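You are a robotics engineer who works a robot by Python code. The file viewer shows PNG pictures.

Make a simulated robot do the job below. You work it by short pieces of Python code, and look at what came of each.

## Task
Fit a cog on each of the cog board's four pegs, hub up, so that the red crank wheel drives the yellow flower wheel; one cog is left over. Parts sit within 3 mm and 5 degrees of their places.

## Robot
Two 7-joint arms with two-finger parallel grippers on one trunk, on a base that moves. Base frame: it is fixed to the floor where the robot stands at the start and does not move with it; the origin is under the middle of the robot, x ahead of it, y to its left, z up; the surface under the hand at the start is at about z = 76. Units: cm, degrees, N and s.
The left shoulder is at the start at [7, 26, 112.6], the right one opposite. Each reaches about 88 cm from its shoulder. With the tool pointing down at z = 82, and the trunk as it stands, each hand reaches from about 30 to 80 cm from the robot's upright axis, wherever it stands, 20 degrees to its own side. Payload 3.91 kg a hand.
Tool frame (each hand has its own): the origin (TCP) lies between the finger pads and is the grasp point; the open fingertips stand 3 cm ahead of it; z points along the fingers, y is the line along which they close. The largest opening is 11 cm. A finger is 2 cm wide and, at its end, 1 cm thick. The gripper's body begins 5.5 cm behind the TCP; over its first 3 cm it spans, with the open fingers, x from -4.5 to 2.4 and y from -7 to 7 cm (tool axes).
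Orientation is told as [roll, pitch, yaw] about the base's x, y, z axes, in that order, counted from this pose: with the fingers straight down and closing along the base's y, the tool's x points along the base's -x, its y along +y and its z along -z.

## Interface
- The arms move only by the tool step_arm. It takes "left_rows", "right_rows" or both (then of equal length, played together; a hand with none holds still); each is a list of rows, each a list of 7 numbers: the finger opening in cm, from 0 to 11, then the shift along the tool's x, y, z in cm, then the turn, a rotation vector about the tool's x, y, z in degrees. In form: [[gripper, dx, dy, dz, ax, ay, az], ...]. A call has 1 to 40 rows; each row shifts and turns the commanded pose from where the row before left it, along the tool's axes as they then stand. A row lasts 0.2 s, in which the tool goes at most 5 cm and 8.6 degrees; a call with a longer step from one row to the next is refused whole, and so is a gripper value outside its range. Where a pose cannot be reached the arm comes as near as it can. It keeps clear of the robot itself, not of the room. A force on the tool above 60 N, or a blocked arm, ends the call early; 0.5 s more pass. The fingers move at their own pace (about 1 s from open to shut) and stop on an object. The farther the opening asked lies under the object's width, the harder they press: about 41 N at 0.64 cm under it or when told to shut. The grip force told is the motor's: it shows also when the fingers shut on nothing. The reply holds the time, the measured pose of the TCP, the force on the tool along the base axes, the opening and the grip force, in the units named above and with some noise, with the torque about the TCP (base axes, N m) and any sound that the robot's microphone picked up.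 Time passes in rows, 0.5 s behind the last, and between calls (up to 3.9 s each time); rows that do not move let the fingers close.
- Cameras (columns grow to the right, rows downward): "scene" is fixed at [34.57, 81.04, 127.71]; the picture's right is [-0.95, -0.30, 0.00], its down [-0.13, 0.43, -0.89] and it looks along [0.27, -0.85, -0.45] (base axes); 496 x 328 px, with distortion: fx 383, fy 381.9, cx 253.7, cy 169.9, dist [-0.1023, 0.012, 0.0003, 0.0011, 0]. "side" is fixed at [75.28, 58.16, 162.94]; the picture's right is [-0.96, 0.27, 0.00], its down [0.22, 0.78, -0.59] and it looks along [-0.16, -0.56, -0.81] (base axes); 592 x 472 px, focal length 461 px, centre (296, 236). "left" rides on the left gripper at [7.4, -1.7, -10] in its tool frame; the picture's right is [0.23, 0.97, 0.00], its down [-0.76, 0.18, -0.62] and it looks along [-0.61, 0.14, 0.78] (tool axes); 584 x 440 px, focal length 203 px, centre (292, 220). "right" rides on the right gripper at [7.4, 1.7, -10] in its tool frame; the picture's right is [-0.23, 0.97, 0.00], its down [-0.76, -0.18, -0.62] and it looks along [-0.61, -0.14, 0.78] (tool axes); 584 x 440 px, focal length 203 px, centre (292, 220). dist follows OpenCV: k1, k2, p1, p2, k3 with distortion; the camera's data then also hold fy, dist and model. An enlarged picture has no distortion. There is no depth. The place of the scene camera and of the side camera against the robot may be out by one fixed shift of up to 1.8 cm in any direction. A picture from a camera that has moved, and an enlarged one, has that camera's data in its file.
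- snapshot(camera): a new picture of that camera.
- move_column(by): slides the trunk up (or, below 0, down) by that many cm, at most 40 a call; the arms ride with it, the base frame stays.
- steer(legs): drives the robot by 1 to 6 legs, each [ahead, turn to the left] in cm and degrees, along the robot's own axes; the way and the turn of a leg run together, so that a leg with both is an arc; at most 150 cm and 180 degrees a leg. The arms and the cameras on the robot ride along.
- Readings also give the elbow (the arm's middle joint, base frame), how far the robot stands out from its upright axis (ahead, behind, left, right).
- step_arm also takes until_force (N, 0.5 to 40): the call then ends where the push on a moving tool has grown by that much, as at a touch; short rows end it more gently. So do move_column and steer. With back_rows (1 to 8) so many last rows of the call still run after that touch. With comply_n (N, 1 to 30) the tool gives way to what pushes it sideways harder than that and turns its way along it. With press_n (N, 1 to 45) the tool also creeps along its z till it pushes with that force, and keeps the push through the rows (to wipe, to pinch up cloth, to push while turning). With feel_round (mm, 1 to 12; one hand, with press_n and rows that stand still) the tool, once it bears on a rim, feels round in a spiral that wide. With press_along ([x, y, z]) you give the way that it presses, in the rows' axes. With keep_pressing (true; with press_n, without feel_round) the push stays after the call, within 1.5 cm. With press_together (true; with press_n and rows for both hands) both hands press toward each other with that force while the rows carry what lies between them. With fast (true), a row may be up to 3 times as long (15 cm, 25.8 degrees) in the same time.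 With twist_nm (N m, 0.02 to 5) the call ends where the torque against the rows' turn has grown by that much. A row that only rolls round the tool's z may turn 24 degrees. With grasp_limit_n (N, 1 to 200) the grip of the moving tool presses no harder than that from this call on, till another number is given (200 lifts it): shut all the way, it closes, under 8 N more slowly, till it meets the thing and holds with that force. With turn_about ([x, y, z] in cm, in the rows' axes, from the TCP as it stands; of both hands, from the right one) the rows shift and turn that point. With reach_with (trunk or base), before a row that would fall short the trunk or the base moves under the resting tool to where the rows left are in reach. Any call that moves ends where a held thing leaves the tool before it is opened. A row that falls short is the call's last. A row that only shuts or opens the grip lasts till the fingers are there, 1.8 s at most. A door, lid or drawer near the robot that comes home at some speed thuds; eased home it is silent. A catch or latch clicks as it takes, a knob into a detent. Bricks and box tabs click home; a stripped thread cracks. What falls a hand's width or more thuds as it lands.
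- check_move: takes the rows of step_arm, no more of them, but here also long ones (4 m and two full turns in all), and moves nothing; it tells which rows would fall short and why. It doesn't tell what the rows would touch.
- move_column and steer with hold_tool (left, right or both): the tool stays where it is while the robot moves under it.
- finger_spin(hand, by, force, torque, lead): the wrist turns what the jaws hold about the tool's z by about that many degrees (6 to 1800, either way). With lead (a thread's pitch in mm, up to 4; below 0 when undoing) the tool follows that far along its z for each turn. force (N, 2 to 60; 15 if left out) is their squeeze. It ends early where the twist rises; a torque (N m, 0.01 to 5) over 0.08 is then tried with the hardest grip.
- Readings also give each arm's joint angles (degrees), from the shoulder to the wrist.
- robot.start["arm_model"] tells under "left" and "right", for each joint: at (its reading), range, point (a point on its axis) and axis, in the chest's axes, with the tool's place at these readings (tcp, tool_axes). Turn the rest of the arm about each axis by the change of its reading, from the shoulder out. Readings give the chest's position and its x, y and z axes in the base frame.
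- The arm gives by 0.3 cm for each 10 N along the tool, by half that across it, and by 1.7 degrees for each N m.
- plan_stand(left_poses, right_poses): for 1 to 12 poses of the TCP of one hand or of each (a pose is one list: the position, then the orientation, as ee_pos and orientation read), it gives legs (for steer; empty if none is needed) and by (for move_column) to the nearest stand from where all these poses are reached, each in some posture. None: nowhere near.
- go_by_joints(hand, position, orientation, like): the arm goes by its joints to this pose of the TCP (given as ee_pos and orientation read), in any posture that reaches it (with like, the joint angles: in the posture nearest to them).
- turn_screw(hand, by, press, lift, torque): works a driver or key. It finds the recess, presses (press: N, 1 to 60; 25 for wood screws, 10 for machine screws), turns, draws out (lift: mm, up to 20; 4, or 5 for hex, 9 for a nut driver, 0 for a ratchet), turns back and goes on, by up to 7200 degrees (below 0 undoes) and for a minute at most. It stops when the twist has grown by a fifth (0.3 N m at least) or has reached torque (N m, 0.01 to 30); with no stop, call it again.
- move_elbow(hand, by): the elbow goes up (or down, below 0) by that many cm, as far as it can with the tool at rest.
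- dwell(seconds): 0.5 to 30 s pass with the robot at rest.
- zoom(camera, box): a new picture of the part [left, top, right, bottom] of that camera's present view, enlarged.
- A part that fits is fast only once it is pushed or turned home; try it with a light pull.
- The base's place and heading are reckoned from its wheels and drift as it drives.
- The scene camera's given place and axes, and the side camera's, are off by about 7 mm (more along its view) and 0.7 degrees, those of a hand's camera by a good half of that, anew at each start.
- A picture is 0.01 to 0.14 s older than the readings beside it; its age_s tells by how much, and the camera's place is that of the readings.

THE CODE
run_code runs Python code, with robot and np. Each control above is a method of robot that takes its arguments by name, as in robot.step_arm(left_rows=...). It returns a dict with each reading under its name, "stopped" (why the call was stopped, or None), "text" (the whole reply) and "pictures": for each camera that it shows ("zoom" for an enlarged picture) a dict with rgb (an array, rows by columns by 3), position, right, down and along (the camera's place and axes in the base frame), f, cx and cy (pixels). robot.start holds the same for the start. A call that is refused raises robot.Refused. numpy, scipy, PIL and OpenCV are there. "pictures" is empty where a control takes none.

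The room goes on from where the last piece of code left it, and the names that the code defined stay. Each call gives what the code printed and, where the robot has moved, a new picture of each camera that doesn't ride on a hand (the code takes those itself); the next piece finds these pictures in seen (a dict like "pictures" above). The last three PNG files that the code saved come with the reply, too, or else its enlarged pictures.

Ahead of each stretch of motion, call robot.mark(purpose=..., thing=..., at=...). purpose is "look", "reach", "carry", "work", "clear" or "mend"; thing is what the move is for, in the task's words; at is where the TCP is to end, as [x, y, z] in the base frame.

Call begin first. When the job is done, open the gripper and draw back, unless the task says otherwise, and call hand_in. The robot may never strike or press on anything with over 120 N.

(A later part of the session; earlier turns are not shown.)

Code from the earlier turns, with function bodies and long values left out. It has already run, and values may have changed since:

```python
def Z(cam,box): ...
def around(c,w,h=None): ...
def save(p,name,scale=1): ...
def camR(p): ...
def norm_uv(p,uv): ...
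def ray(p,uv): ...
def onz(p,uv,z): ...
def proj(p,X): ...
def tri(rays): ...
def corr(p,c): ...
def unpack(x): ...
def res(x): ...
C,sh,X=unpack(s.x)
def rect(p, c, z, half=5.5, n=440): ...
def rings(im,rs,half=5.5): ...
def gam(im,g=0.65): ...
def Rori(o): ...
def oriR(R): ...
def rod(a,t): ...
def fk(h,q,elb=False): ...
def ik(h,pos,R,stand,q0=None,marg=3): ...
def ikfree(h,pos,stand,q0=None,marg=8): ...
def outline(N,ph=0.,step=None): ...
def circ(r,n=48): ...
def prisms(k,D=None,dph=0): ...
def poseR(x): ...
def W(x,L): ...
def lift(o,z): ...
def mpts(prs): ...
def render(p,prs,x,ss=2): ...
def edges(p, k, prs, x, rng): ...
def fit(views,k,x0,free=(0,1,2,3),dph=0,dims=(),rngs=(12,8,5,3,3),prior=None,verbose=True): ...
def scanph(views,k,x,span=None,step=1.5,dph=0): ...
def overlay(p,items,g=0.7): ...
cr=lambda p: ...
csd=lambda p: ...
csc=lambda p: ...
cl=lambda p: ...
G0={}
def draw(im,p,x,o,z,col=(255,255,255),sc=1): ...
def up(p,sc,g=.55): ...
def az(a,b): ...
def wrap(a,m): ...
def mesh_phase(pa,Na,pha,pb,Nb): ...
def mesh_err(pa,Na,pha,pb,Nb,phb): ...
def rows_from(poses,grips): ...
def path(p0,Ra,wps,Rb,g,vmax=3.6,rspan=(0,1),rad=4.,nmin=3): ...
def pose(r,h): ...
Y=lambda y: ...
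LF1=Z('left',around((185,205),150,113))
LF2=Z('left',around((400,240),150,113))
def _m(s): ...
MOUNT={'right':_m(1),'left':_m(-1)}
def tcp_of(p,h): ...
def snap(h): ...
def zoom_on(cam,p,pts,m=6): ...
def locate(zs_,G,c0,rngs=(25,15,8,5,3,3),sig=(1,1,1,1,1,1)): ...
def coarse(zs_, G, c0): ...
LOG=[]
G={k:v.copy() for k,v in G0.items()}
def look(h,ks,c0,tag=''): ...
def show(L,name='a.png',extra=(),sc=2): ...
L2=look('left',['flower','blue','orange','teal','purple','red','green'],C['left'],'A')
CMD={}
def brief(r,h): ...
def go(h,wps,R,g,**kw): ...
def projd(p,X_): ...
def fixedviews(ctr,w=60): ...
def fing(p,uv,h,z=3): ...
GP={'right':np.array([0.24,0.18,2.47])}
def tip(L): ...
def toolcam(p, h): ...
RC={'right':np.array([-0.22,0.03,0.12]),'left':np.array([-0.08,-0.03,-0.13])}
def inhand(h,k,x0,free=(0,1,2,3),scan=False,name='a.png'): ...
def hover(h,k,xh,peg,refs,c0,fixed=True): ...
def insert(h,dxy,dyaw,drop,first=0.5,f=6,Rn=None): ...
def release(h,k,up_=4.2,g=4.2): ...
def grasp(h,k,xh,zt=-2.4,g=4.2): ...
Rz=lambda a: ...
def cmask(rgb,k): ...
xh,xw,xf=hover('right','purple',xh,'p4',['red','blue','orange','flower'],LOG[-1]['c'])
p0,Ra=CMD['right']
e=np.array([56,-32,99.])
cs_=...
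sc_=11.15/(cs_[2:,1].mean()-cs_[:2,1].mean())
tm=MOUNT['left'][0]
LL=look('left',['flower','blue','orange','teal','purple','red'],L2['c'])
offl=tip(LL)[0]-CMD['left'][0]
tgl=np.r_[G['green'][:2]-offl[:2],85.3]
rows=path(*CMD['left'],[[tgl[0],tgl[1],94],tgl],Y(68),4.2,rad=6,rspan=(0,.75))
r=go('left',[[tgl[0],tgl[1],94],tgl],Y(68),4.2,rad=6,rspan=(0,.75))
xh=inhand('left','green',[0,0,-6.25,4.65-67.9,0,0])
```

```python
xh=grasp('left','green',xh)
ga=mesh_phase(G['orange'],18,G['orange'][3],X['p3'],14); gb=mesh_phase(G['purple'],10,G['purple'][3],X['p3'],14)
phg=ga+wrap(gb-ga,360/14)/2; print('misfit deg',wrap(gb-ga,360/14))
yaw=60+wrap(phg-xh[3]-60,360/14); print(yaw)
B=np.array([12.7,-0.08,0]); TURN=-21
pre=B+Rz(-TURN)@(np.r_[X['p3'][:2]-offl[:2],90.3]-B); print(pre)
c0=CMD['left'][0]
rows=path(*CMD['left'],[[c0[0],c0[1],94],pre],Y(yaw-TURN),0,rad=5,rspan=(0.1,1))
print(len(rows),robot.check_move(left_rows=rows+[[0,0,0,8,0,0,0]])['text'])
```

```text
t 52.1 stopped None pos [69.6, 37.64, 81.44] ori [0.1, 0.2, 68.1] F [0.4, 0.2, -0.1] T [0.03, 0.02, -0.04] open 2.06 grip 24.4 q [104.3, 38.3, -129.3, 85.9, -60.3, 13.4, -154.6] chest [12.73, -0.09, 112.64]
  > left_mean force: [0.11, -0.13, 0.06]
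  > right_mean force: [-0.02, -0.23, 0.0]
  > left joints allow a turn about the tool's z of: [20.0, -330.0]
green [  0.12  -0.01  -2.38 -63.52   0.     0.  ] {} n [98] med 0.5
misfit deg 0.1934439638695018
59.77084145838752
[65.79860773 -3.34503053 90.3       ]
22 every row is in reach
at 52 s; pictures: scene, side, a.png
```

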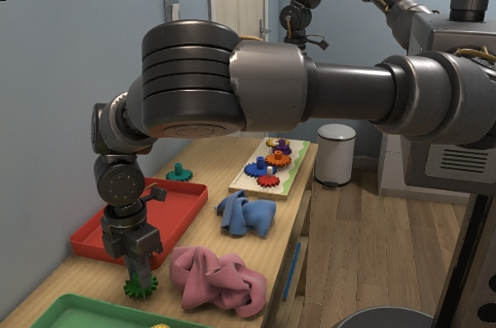

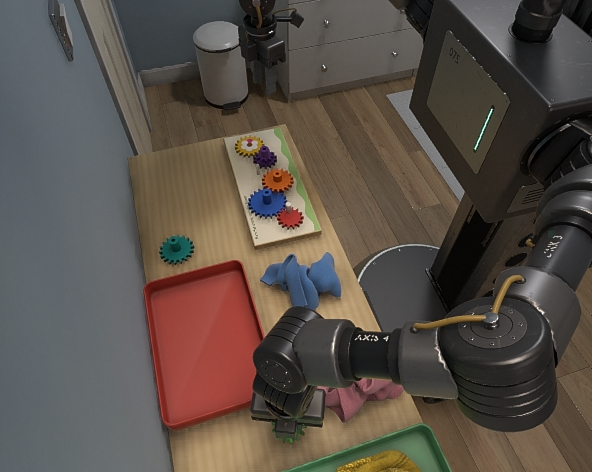

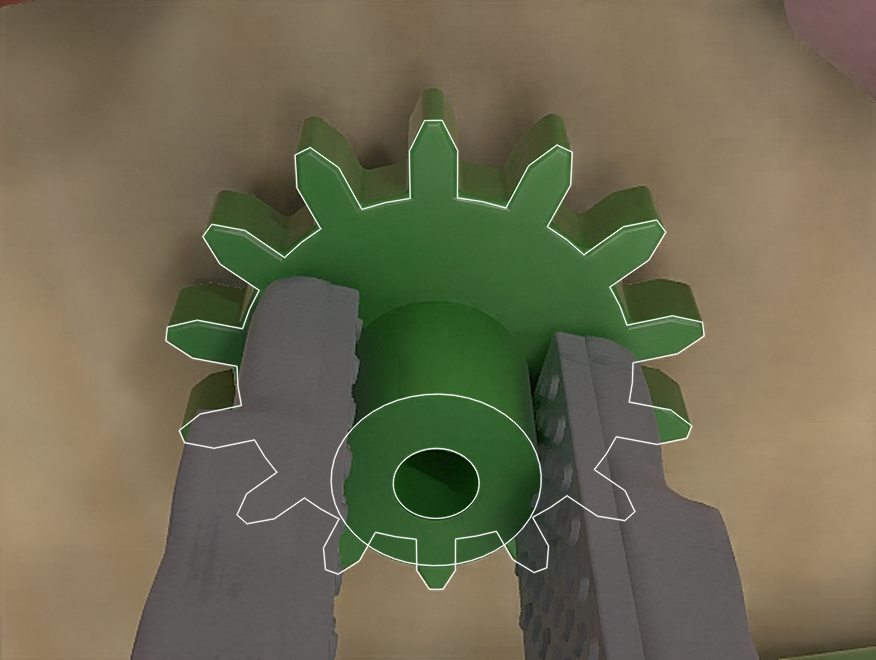

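```python
robot.mark(purpose='carry',thing='green cog',at=[61.1,-22.15,83.4])
r=go('left',[[c0[0],c0[1],94],pre],Y(yaw-TURN),0,rad=5,rspan=(0.1,1))
print(r['robot x, y, heading'],r['right_elbow'],r['left_elbow'],r['stands out'])
xh,xw,xf=hover('left','green',xh,'p3',['red','blue','orange','teal'],[-0.15,-0.1,0.45,0,0,-0.1])
```

```text
t 57.0 stopped None pos [65.63, -3.35, 90.3] ori [0.1, 0.0, 80.7] F [-0.9, 0.2, -0.1] T [0.01, -0.02, -0.03] open 2.06 grip 24.8 q [107.3, -7.9, -111.1, 77.2, -70.6, 22.0, -103.7] chest [12.8, -0.03, 112.48]
  > left joints allow a turn about the tool's z of: [90.0, -280.0]
[12.95, 0.24, -0.0] [42.01, -51.05, 130.36] [55.44, 17.68, 122.35] [58.9, 28.4, 32.4, 58.8]
green [  0.11  -0.01  -2.37 -63.51   0.     0.  ] {} n [118] med 0.45
cam [ 0.08  0.16  0.34 -0.22 -0.17 -0.16] {'red': 125, 'blue': 194, 'orange': 38, 'teal': 184} med 0.75
tcp by camera [65.69 -3.48 90.37] [ 0.2   0.06 80.62]
by hand camera [65.64 -2.93 85.29 17.05 -0.24  0.03] to peg [ -4.47 -19.11  -3.65]
green [65.72 -3.   85.34 17.18 -0.24  0.03] {} n [143, 98] med 0.5
by fixed cameras, to peg [ -4.54 -19.03  -3.7 ]
at 57 s; pictures: scene, side, b.png, a.png, c.png
```

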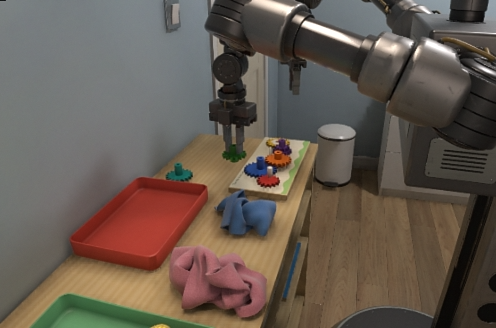

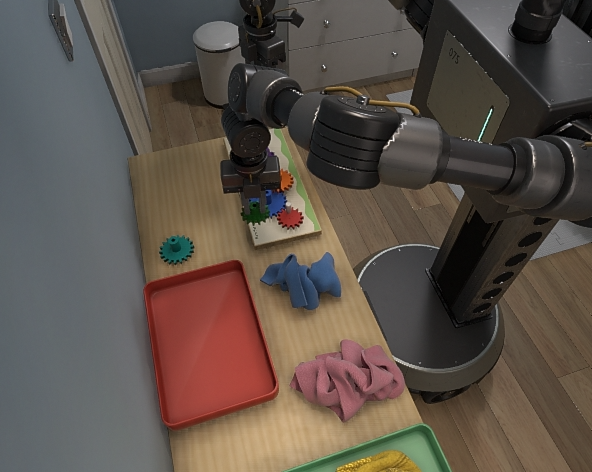

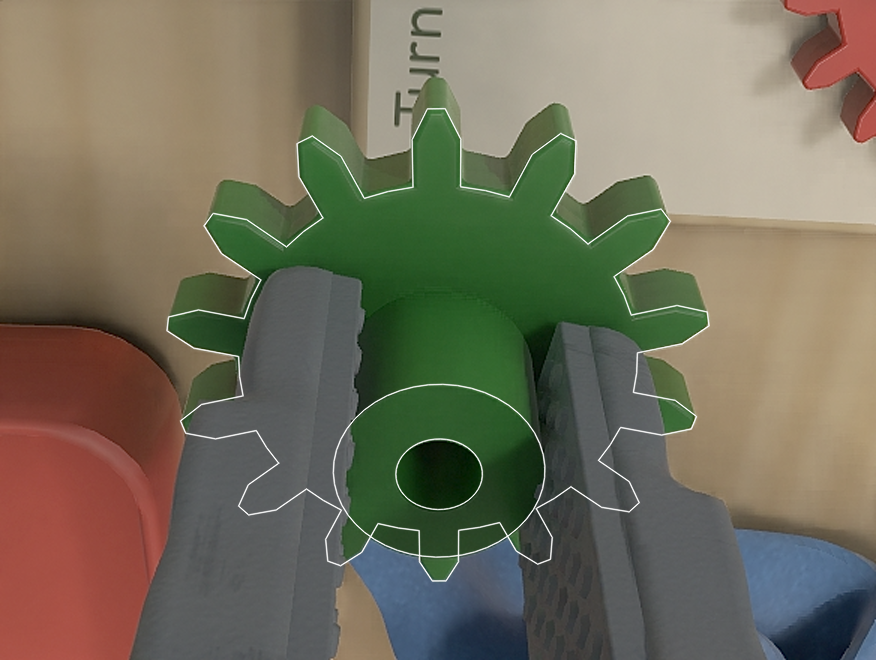

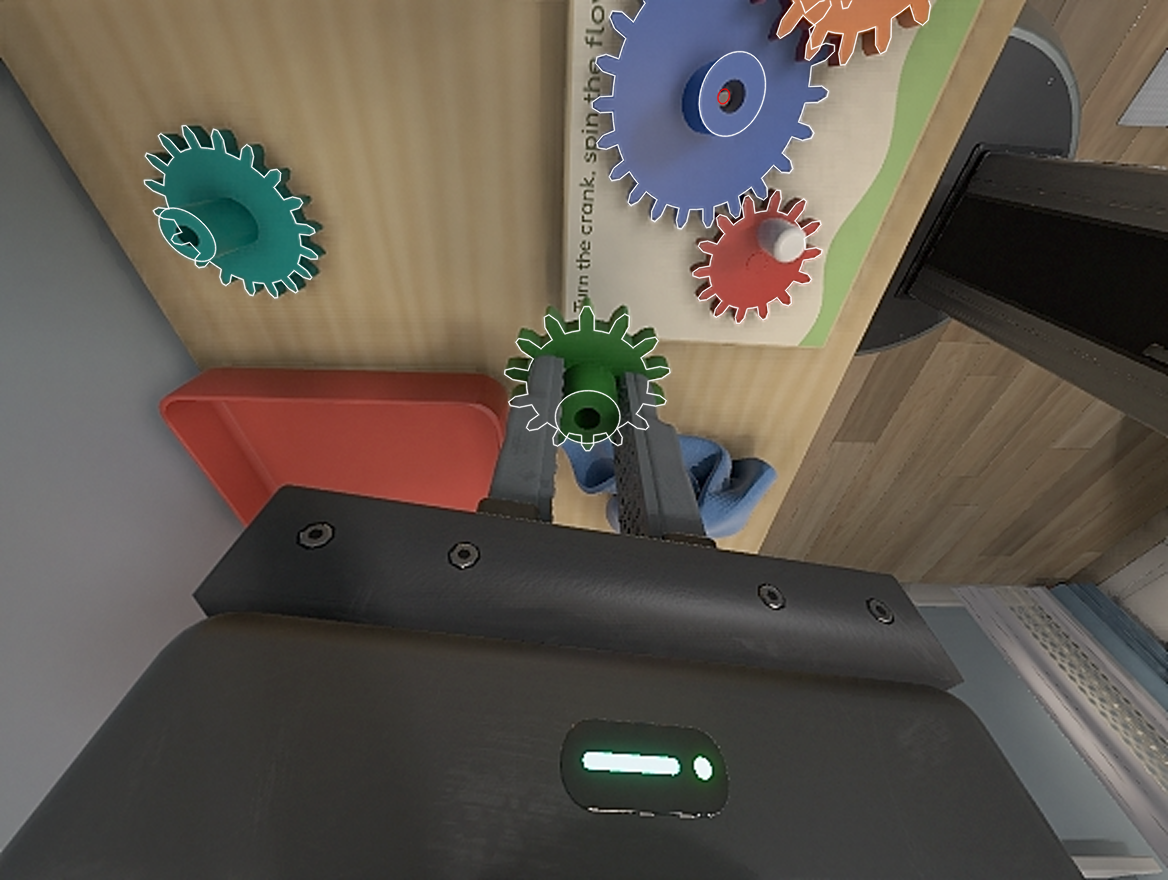

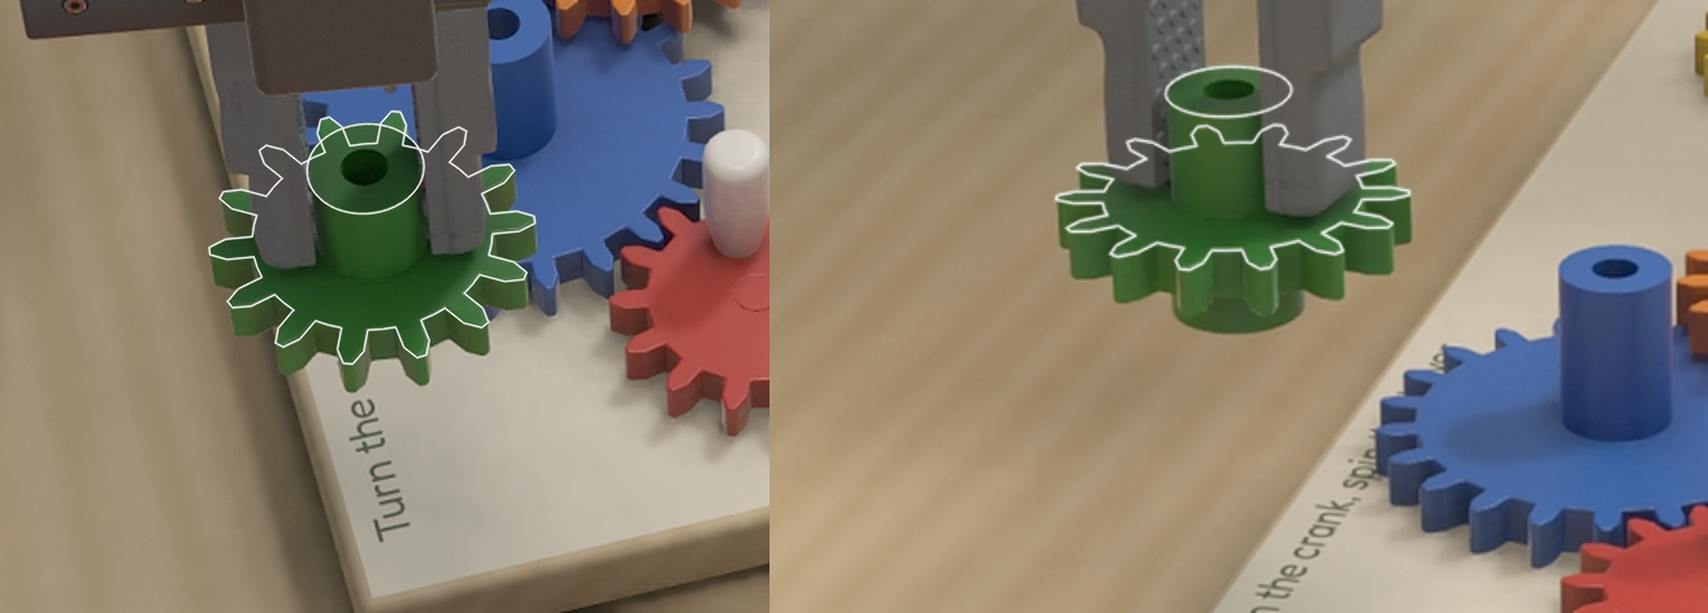

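```python
r=robot.steer(legs=[[0,-21.2]]); brief(r,'left'); print(r['robot x, y, heading'])
xh,xw,xf=hover('left','green',xh,'p3',['red','blue','orange','purple','flower'],LOG[-1]['c'])
print('phase error',wrap(phg-xw[3],360/14),wrap(phg-xf[3],360/14))
```

```text
t 58.9 stopped None pos [61.04, -21.79, 90.37] ori [0.1, 0.0, 60.4] F [0.3, -0.4, -0.6] T [0.0, 0.0, 0.01] open 2.06 grip 24.8 q [107.4, -7.9, -111.0, 77.3, -70.7, 21.9, -103.4] chest [12.77, -0.08, 112.48]
[12.75, -0.2, -20.3]
green [  0.11  -0.01  -2.37 -63.51   0.     0.  ] {} n [116] med 0.49
cam [-0.12 -0.05  0.36 -0.12 -0.32 -0.34] {'red': 60, 'blue': 53, 'orange': 145, 'purple': 198, 'flower': 150} med 0.55
tcp by camera [ 61.09 -21.76  90.46] [ 0.08 -0.04 60.47]
by hand camera [ 61.08 -21.37  85.43  -3.28  -0.04  -0.27] to peg [ 0.1  -0.67 -3.79]
green [ 61.16 -21.45  85.4   -3.    -0.04  -0.27] {} n [113, 91] med 0.52
by fixed cameras, to peg [ 0.02 -0.59 -3.76]
phase error -0.47114443162274355 -0.7433701628219147
at 59 s; pictures: scene, side, b.png, a.png, c.png
```

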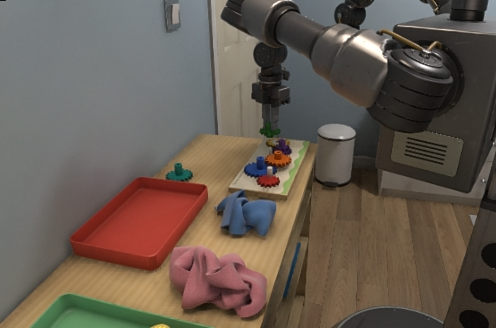

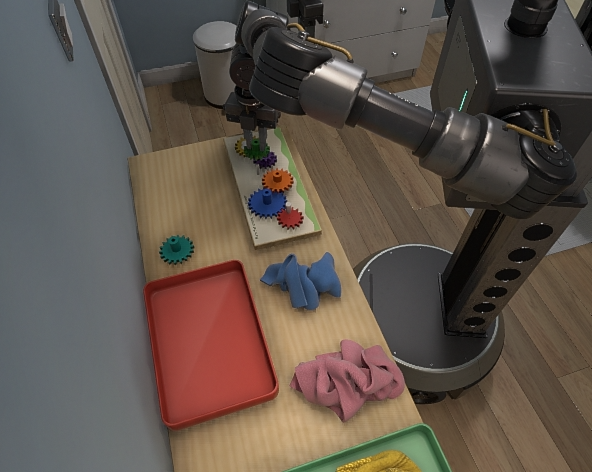

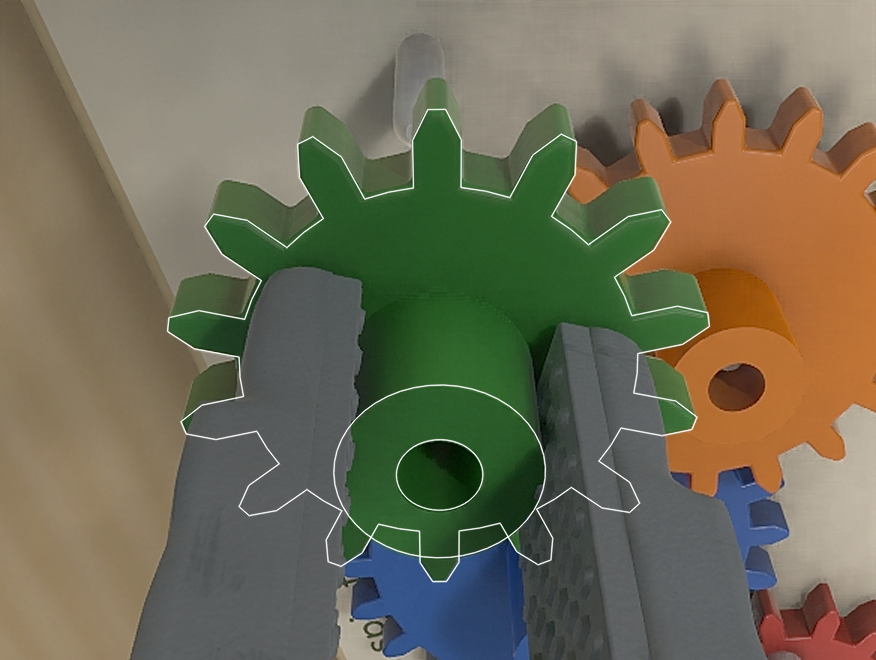

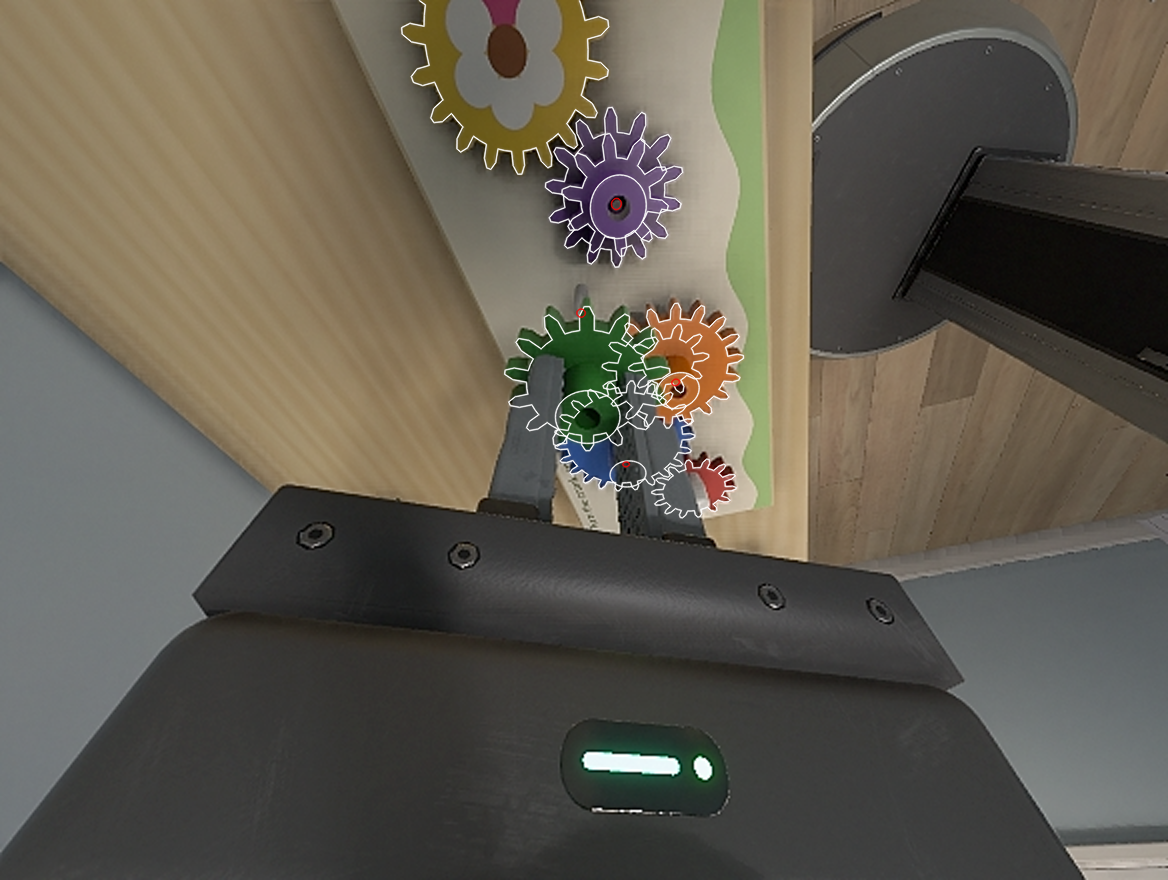

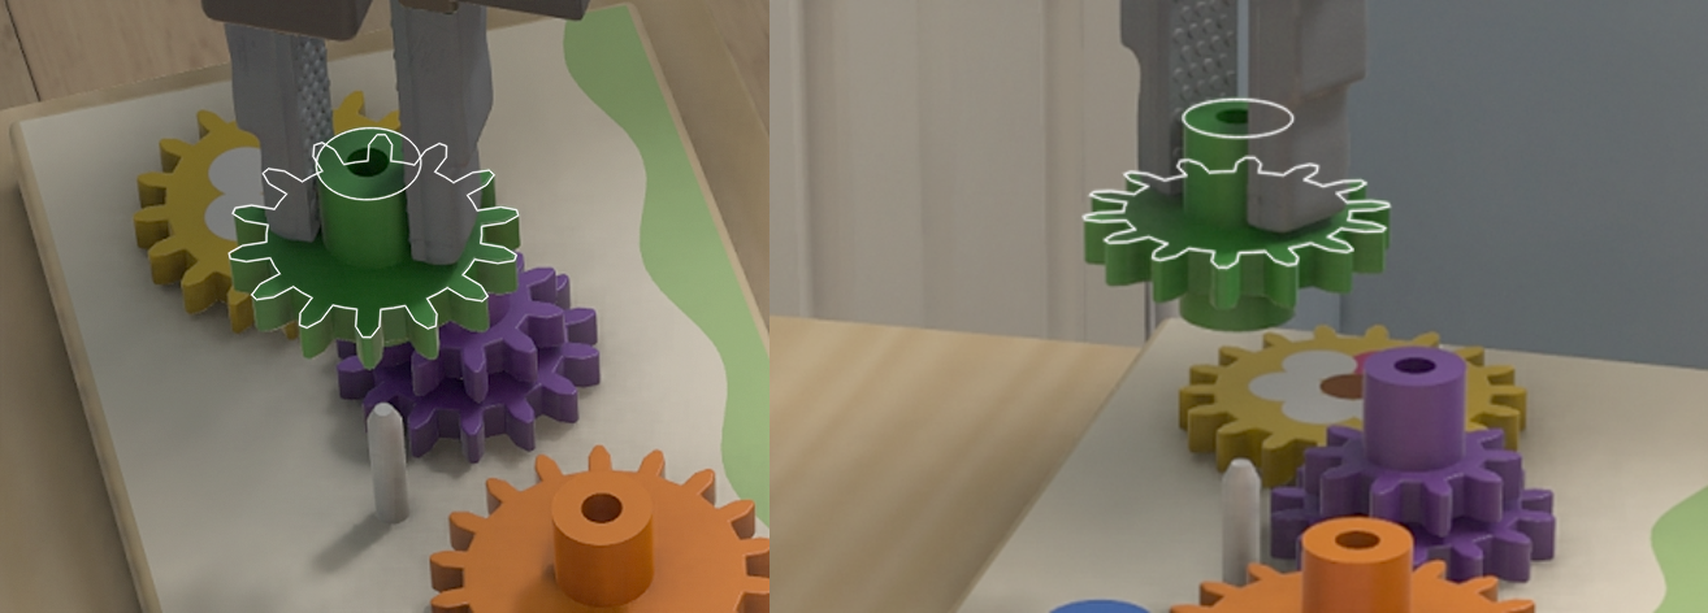

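```python
CMD['left']=(np.array([61.1,-21.75,90.3]),Y(60.45))
r=go('left',[CMD['left'][0]+[0.05,-0.62,-2.75]],Y(59.85),0,vmax=1.5)
xh,xw,xf=hover('left','green',xh,'p3',['red','blue','orange','purple','flower'],LOG[-1]['c'])
print('phase error',wrap(phg-xw[3],360/14),wrap(phg-xf[3],360/14))
```

```text
t 59.9 stopped None pos [61.17, -22.31, 87.77] ori [0.1, 0.0, 59.9] F [0.6, -0.2, -1.0] T [-0.01, -0.02, -0.02] open 2.06 grip 24.8 q [104.5, -9.5, -112.9, 74.7, -69.0, 20.5, -104.5] chest [12.8, -0.04, 112.48]
  > left joints allow a turn about the tool's z of: [90.0, -280.0]
green [  0.11  -0.01  -2.37 -63.59   0.     0.  ] {} n [122] med 0.35
cam [-0.17 -0.1   0.4  -0.02 -0.28 -0.31] {'red': 53, 'blue': 75, 'orange': 129, 'purple': 172, 'flower': 155} med 0.68
tcp by camera [ 61.28 -22.43  87.66] [ 0.11  0.03 59.95]
by hand camera [ 61.2  -22.07  82.68  -3.84   0.    -0.17] to peg [-0.03  0.03 -1.04]
green [ 61.24 -22.11  82.67  -3.56   0.    -0.17] {} n [116, 88] med 0.51
by fixed cameras, to peg [-0.07  0.07 -1.03]
phase error 0.09574491051563783 -0.18400225646575663
at 60 s; pictures: scene, side, b.png, a.png, c.png
```

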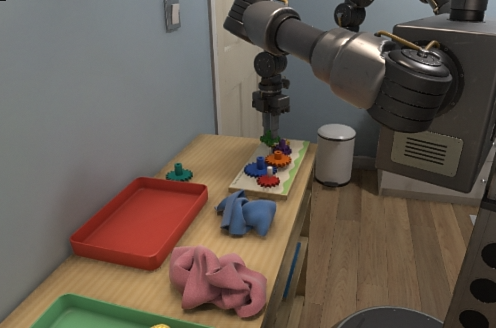

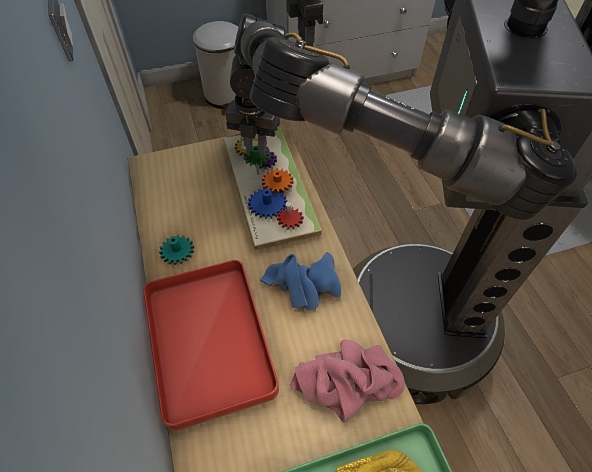

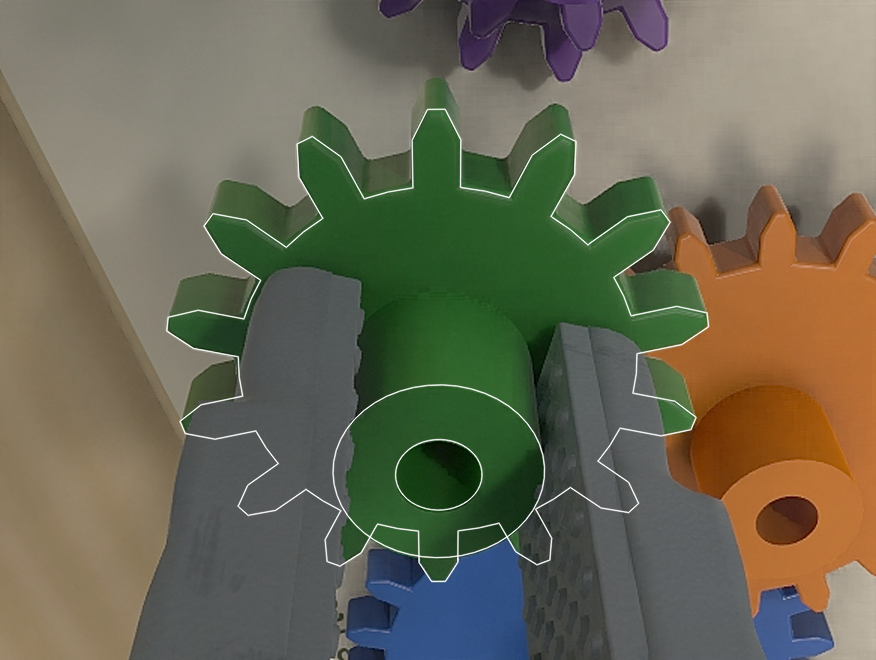

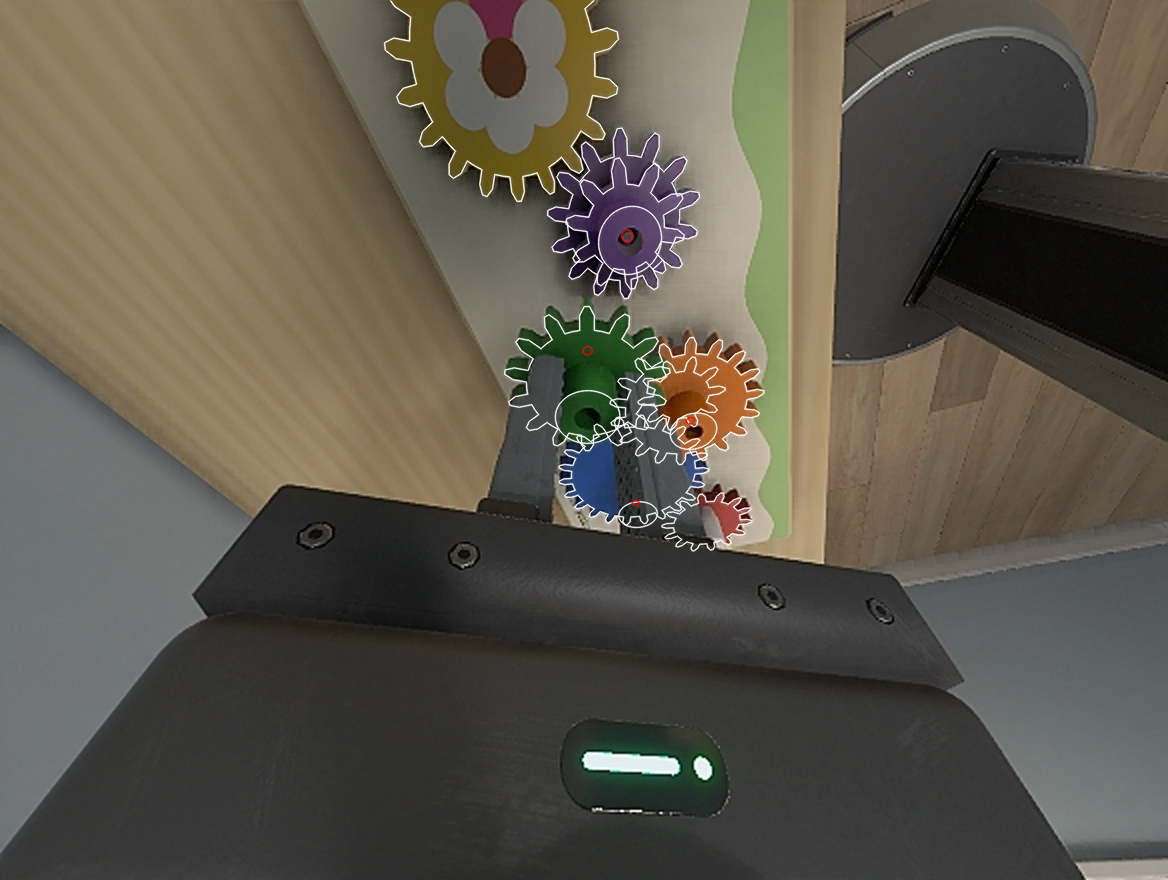

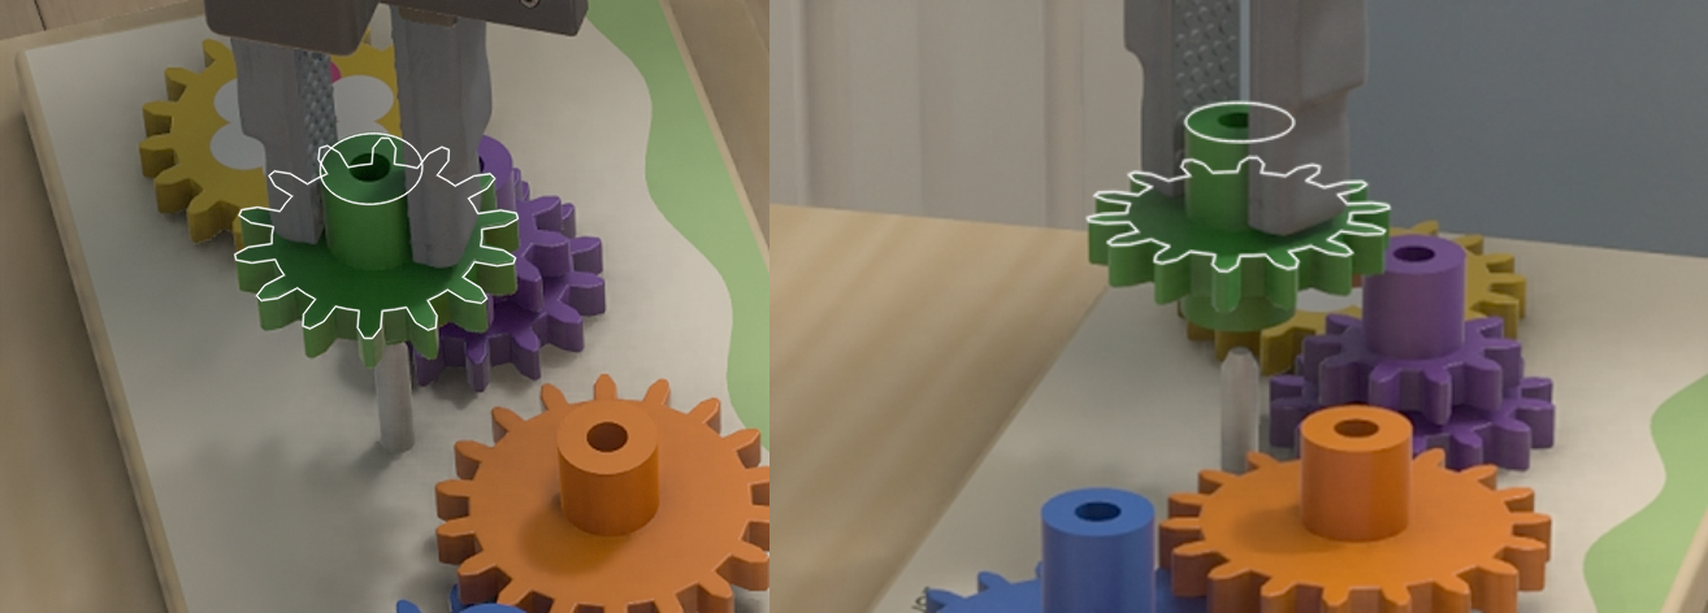

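```python
r=insert('left',[-0.05,0.05],0.0,4.36)
xh,xw,xf=hover('left','green',xh,'p3',['blue','orange','purple','flower'],LOG[-1]['c'])
```

```text
t 63.4 stopped None pos [61.12, -22.23, 83.44] ori [0.1, 0.1, 60.1] F [0.7, -2.8, 0.1] T [-0.08, -0.04, -0.03] open 2.06 grip 24.7 q [100.1, -9.7, -115.0, 74.1, -66.5, 16.8, -104.4] chest [12.81, -0.06, 112.48]
  > left joints allow a turn about the tool's z of: [90.0, -280.0]
green [  0.11  -0.    -2.38 -63.63   0.     0.  ] {} n [107] med 0.5
cam [-0.19 -0.14  0.43  0.03 -0.13 -0.27] {'blue': 40, 'orange': 116, 'purple': 146, 'flower': 141} med 0.75
tcp by camera [ 61.29 -22.3   83.43] [-0.03  0.12 59.94]
by hand camera [ 61.16 -21.97  78.48  -3.84  -0.09  -0.1 ] to peg [ 0.02 -0.07  3.16]
green [ 61.15 -22.01  78.46  -3.56  -0.09  -0.1 ] {} n [94, 73] med 0.48
by fixed cameras, to peg [ 0.03 -0.02  3.17]
at 63 s; pictures: scene, side, b.png, a.png, c.png
```

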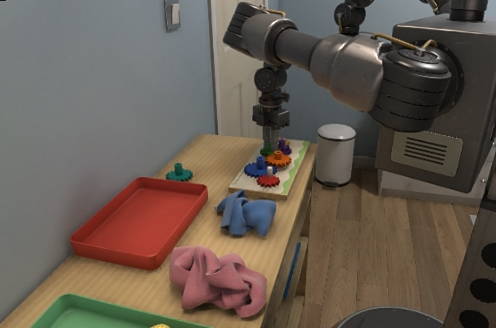

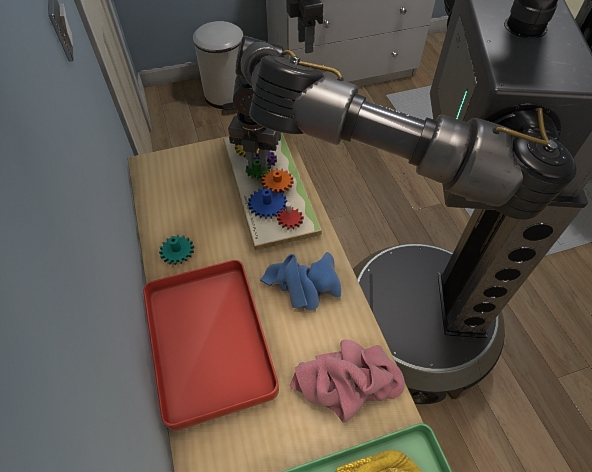

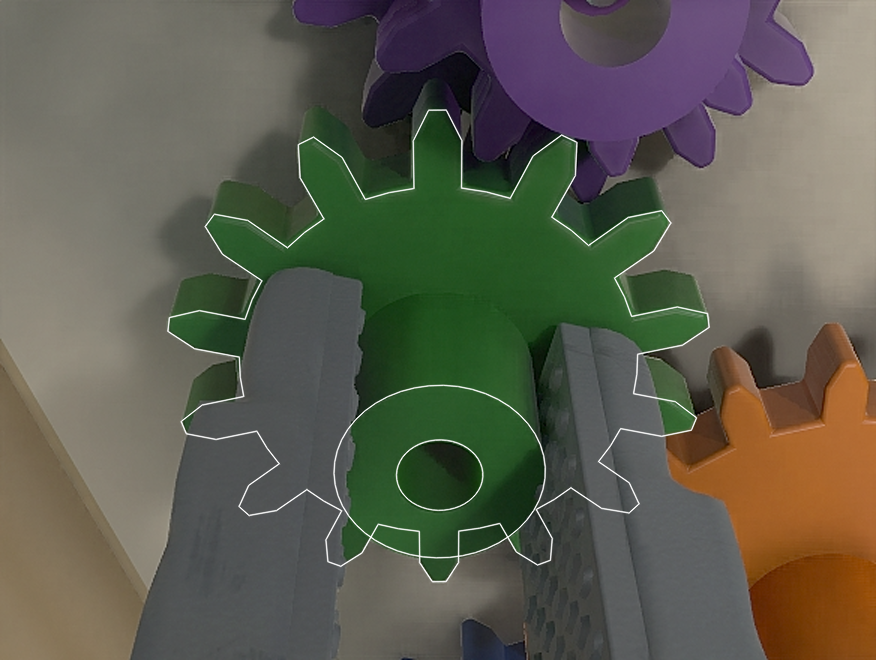

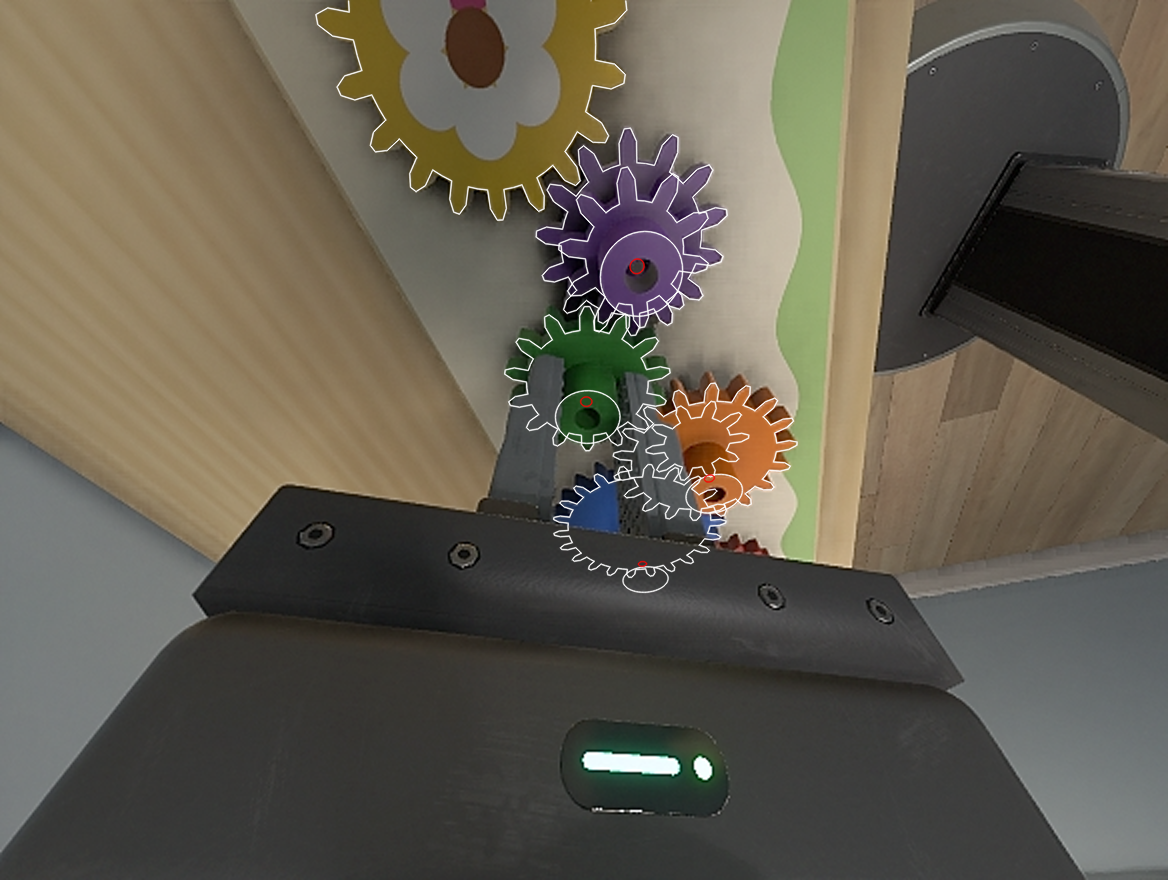

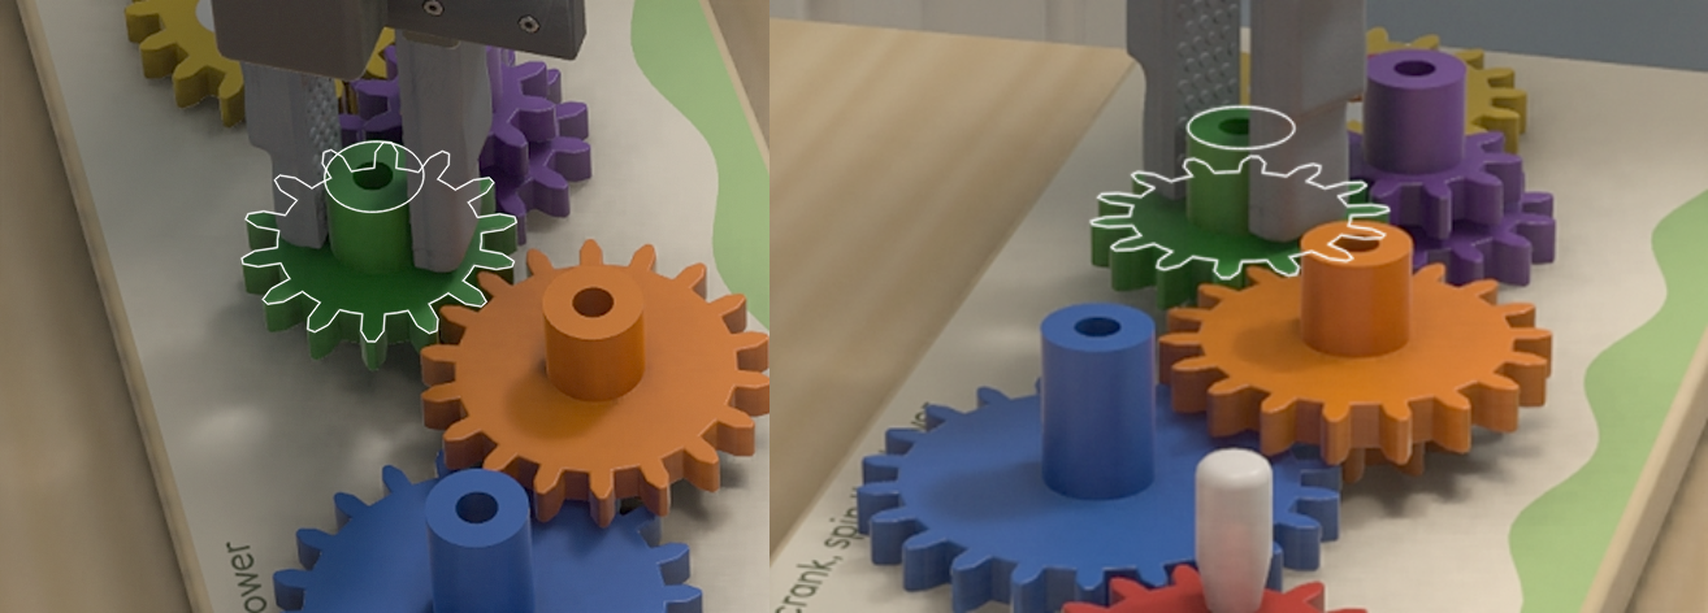

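```python
G['green']=np.r_[xf[:4],0,0]
p0,Ra=CMD['left']; e=np.array([58,-12,99.])
robot.mark(purpose='clear',thing='green cog',at=list(map(float,e)))
rows=[[4.2,0,0,0,0,0,0]]+path(p0,Ra,[p0+[0,0,8],e],Ra,4.2,rad=4)
r=robot.step_arm(left_rows=rows); CMD['left']=(e,Ra); brief(r,'left')
L=look('left',['red','blue','orange','green','purple','flower','teal'],LOG[-1]['c'])
PEG={'blue':'p1','orange':'p2','green':'p3','purple':'p4'}; GF={}
for k in ['red','blue','orange','green','purple','flower','teal']:
    vs=fixedviews(G[k][:3]+[0,0,1.5])+([corr(L['z'][k],L['c'])] if k in L['z'] else [])
    GF[k]=fit(vs,k,G[k],free=(0,1,2,3,4,5))
    print('    off', (GF[k][:2]-(X[PEG[k]][:2] if k in PEG else G0[k][:2])).round(2))
for a,Na,b,Nb in [('red',14,'blue',22),('blue',22,'orange',10),('orange',18,'green',14),('green',14,'purple',10),('purple',14,'flower',18)]:
    print(a,b,round(np.linalg.norm((GF[a]-GF[b])[:2]),2),'want',round(.2*(Na+Nb),2),'tooth offset cm',round(mesh_err(GF[a],Na,GF[a][3],GF[b],Nb,GF[b][3]),3))
z=zoom_on('left',L['p'],np.vstack([W(GF[k],mpts(prisms(k))) for k in GF if k!='teal'])); save(gam(z['rgb'],.8),'a.png',2)
save(Z('side',[210,125,340,240]),'b.png',2); save(Z('scene',[225,130,315,195]),'c.png',2)
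```

```text
t 66.3 stopped None pos [58.12, -11.75, 99.14] ori [0.0, 0.1, 60.1] F [-0.2, -0.2, -0.8] T [-0.04, 0.02, -0.03] open 4.16 grip 0.1 q [121.6, 7.1, -108.1, 105.6, -67.7, 26.4, -90.8] chest [12.76, -0.08, 112.5]
  > left joints allow a turn about the tool's z of: [80.0, -260.0]
cam [-0.17 -0.29  0.26  0.12 -0.19 -0.16] {'red': 137, 'blue': 202, 'orange': 295, 'green': 160, 'purple': 22, 'teal': 187} med 0.75
tcp by camera [ 58.27 -11.75  99.22] [-0.03  0.24 59.9 ]
red [57.33 -5.81 78.49 13.28 -0.34  0.01] {} n [144, 116, 141] med 0.47
    off [-0.02  0.01]
blue [ 61.26 -11.85  78.45  22.03  -0.09   0.22] {} n [143, 138, 200] med 0.5
    off [-0.04  0.  ]
orange [ 57.42 -16.94  78.47 137.49  -0.07   0.07] {} n [153, 147, 289] med 0.5
    off [ 0.03 -0.04]
green [ 61.15 -21.99  78.47  -3.72   0.     0.33] {} n [132, 111, 170] med 0.48
    off [-0.03  0.04]
purple [ 58.41 -26.08  78.46 -24.75  -0.18   0.22] {} n [116, 97, 22] med 0.41
    off [-0.02 -0.05]
flower [ 61.16 -31.81  78.51  14.71  -0.06   0.24] {} n [125, 91] med 0.26
    off [-0.02  0.  ]
teal [83.93 -5.63 76.41 17.41  0.05  0.14] {} n [138, 140, 190] med 0.26
    off [ 0. -0.]
red blue 7.21 want 7.2 tooth offset cm 0.066
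blue orange 6.37 want 6.4 tooth offset cm -0.054
orange green 6.28 want 6.4 tooth offset cm -0.006
green purple 4.92 want 4.8 tooth offset cm -0.098
purple flower 6.35 want 6.4 tooth offset cm -0.005
at 66 s; pictures: scene, side, a.png, b.png, c.png
```

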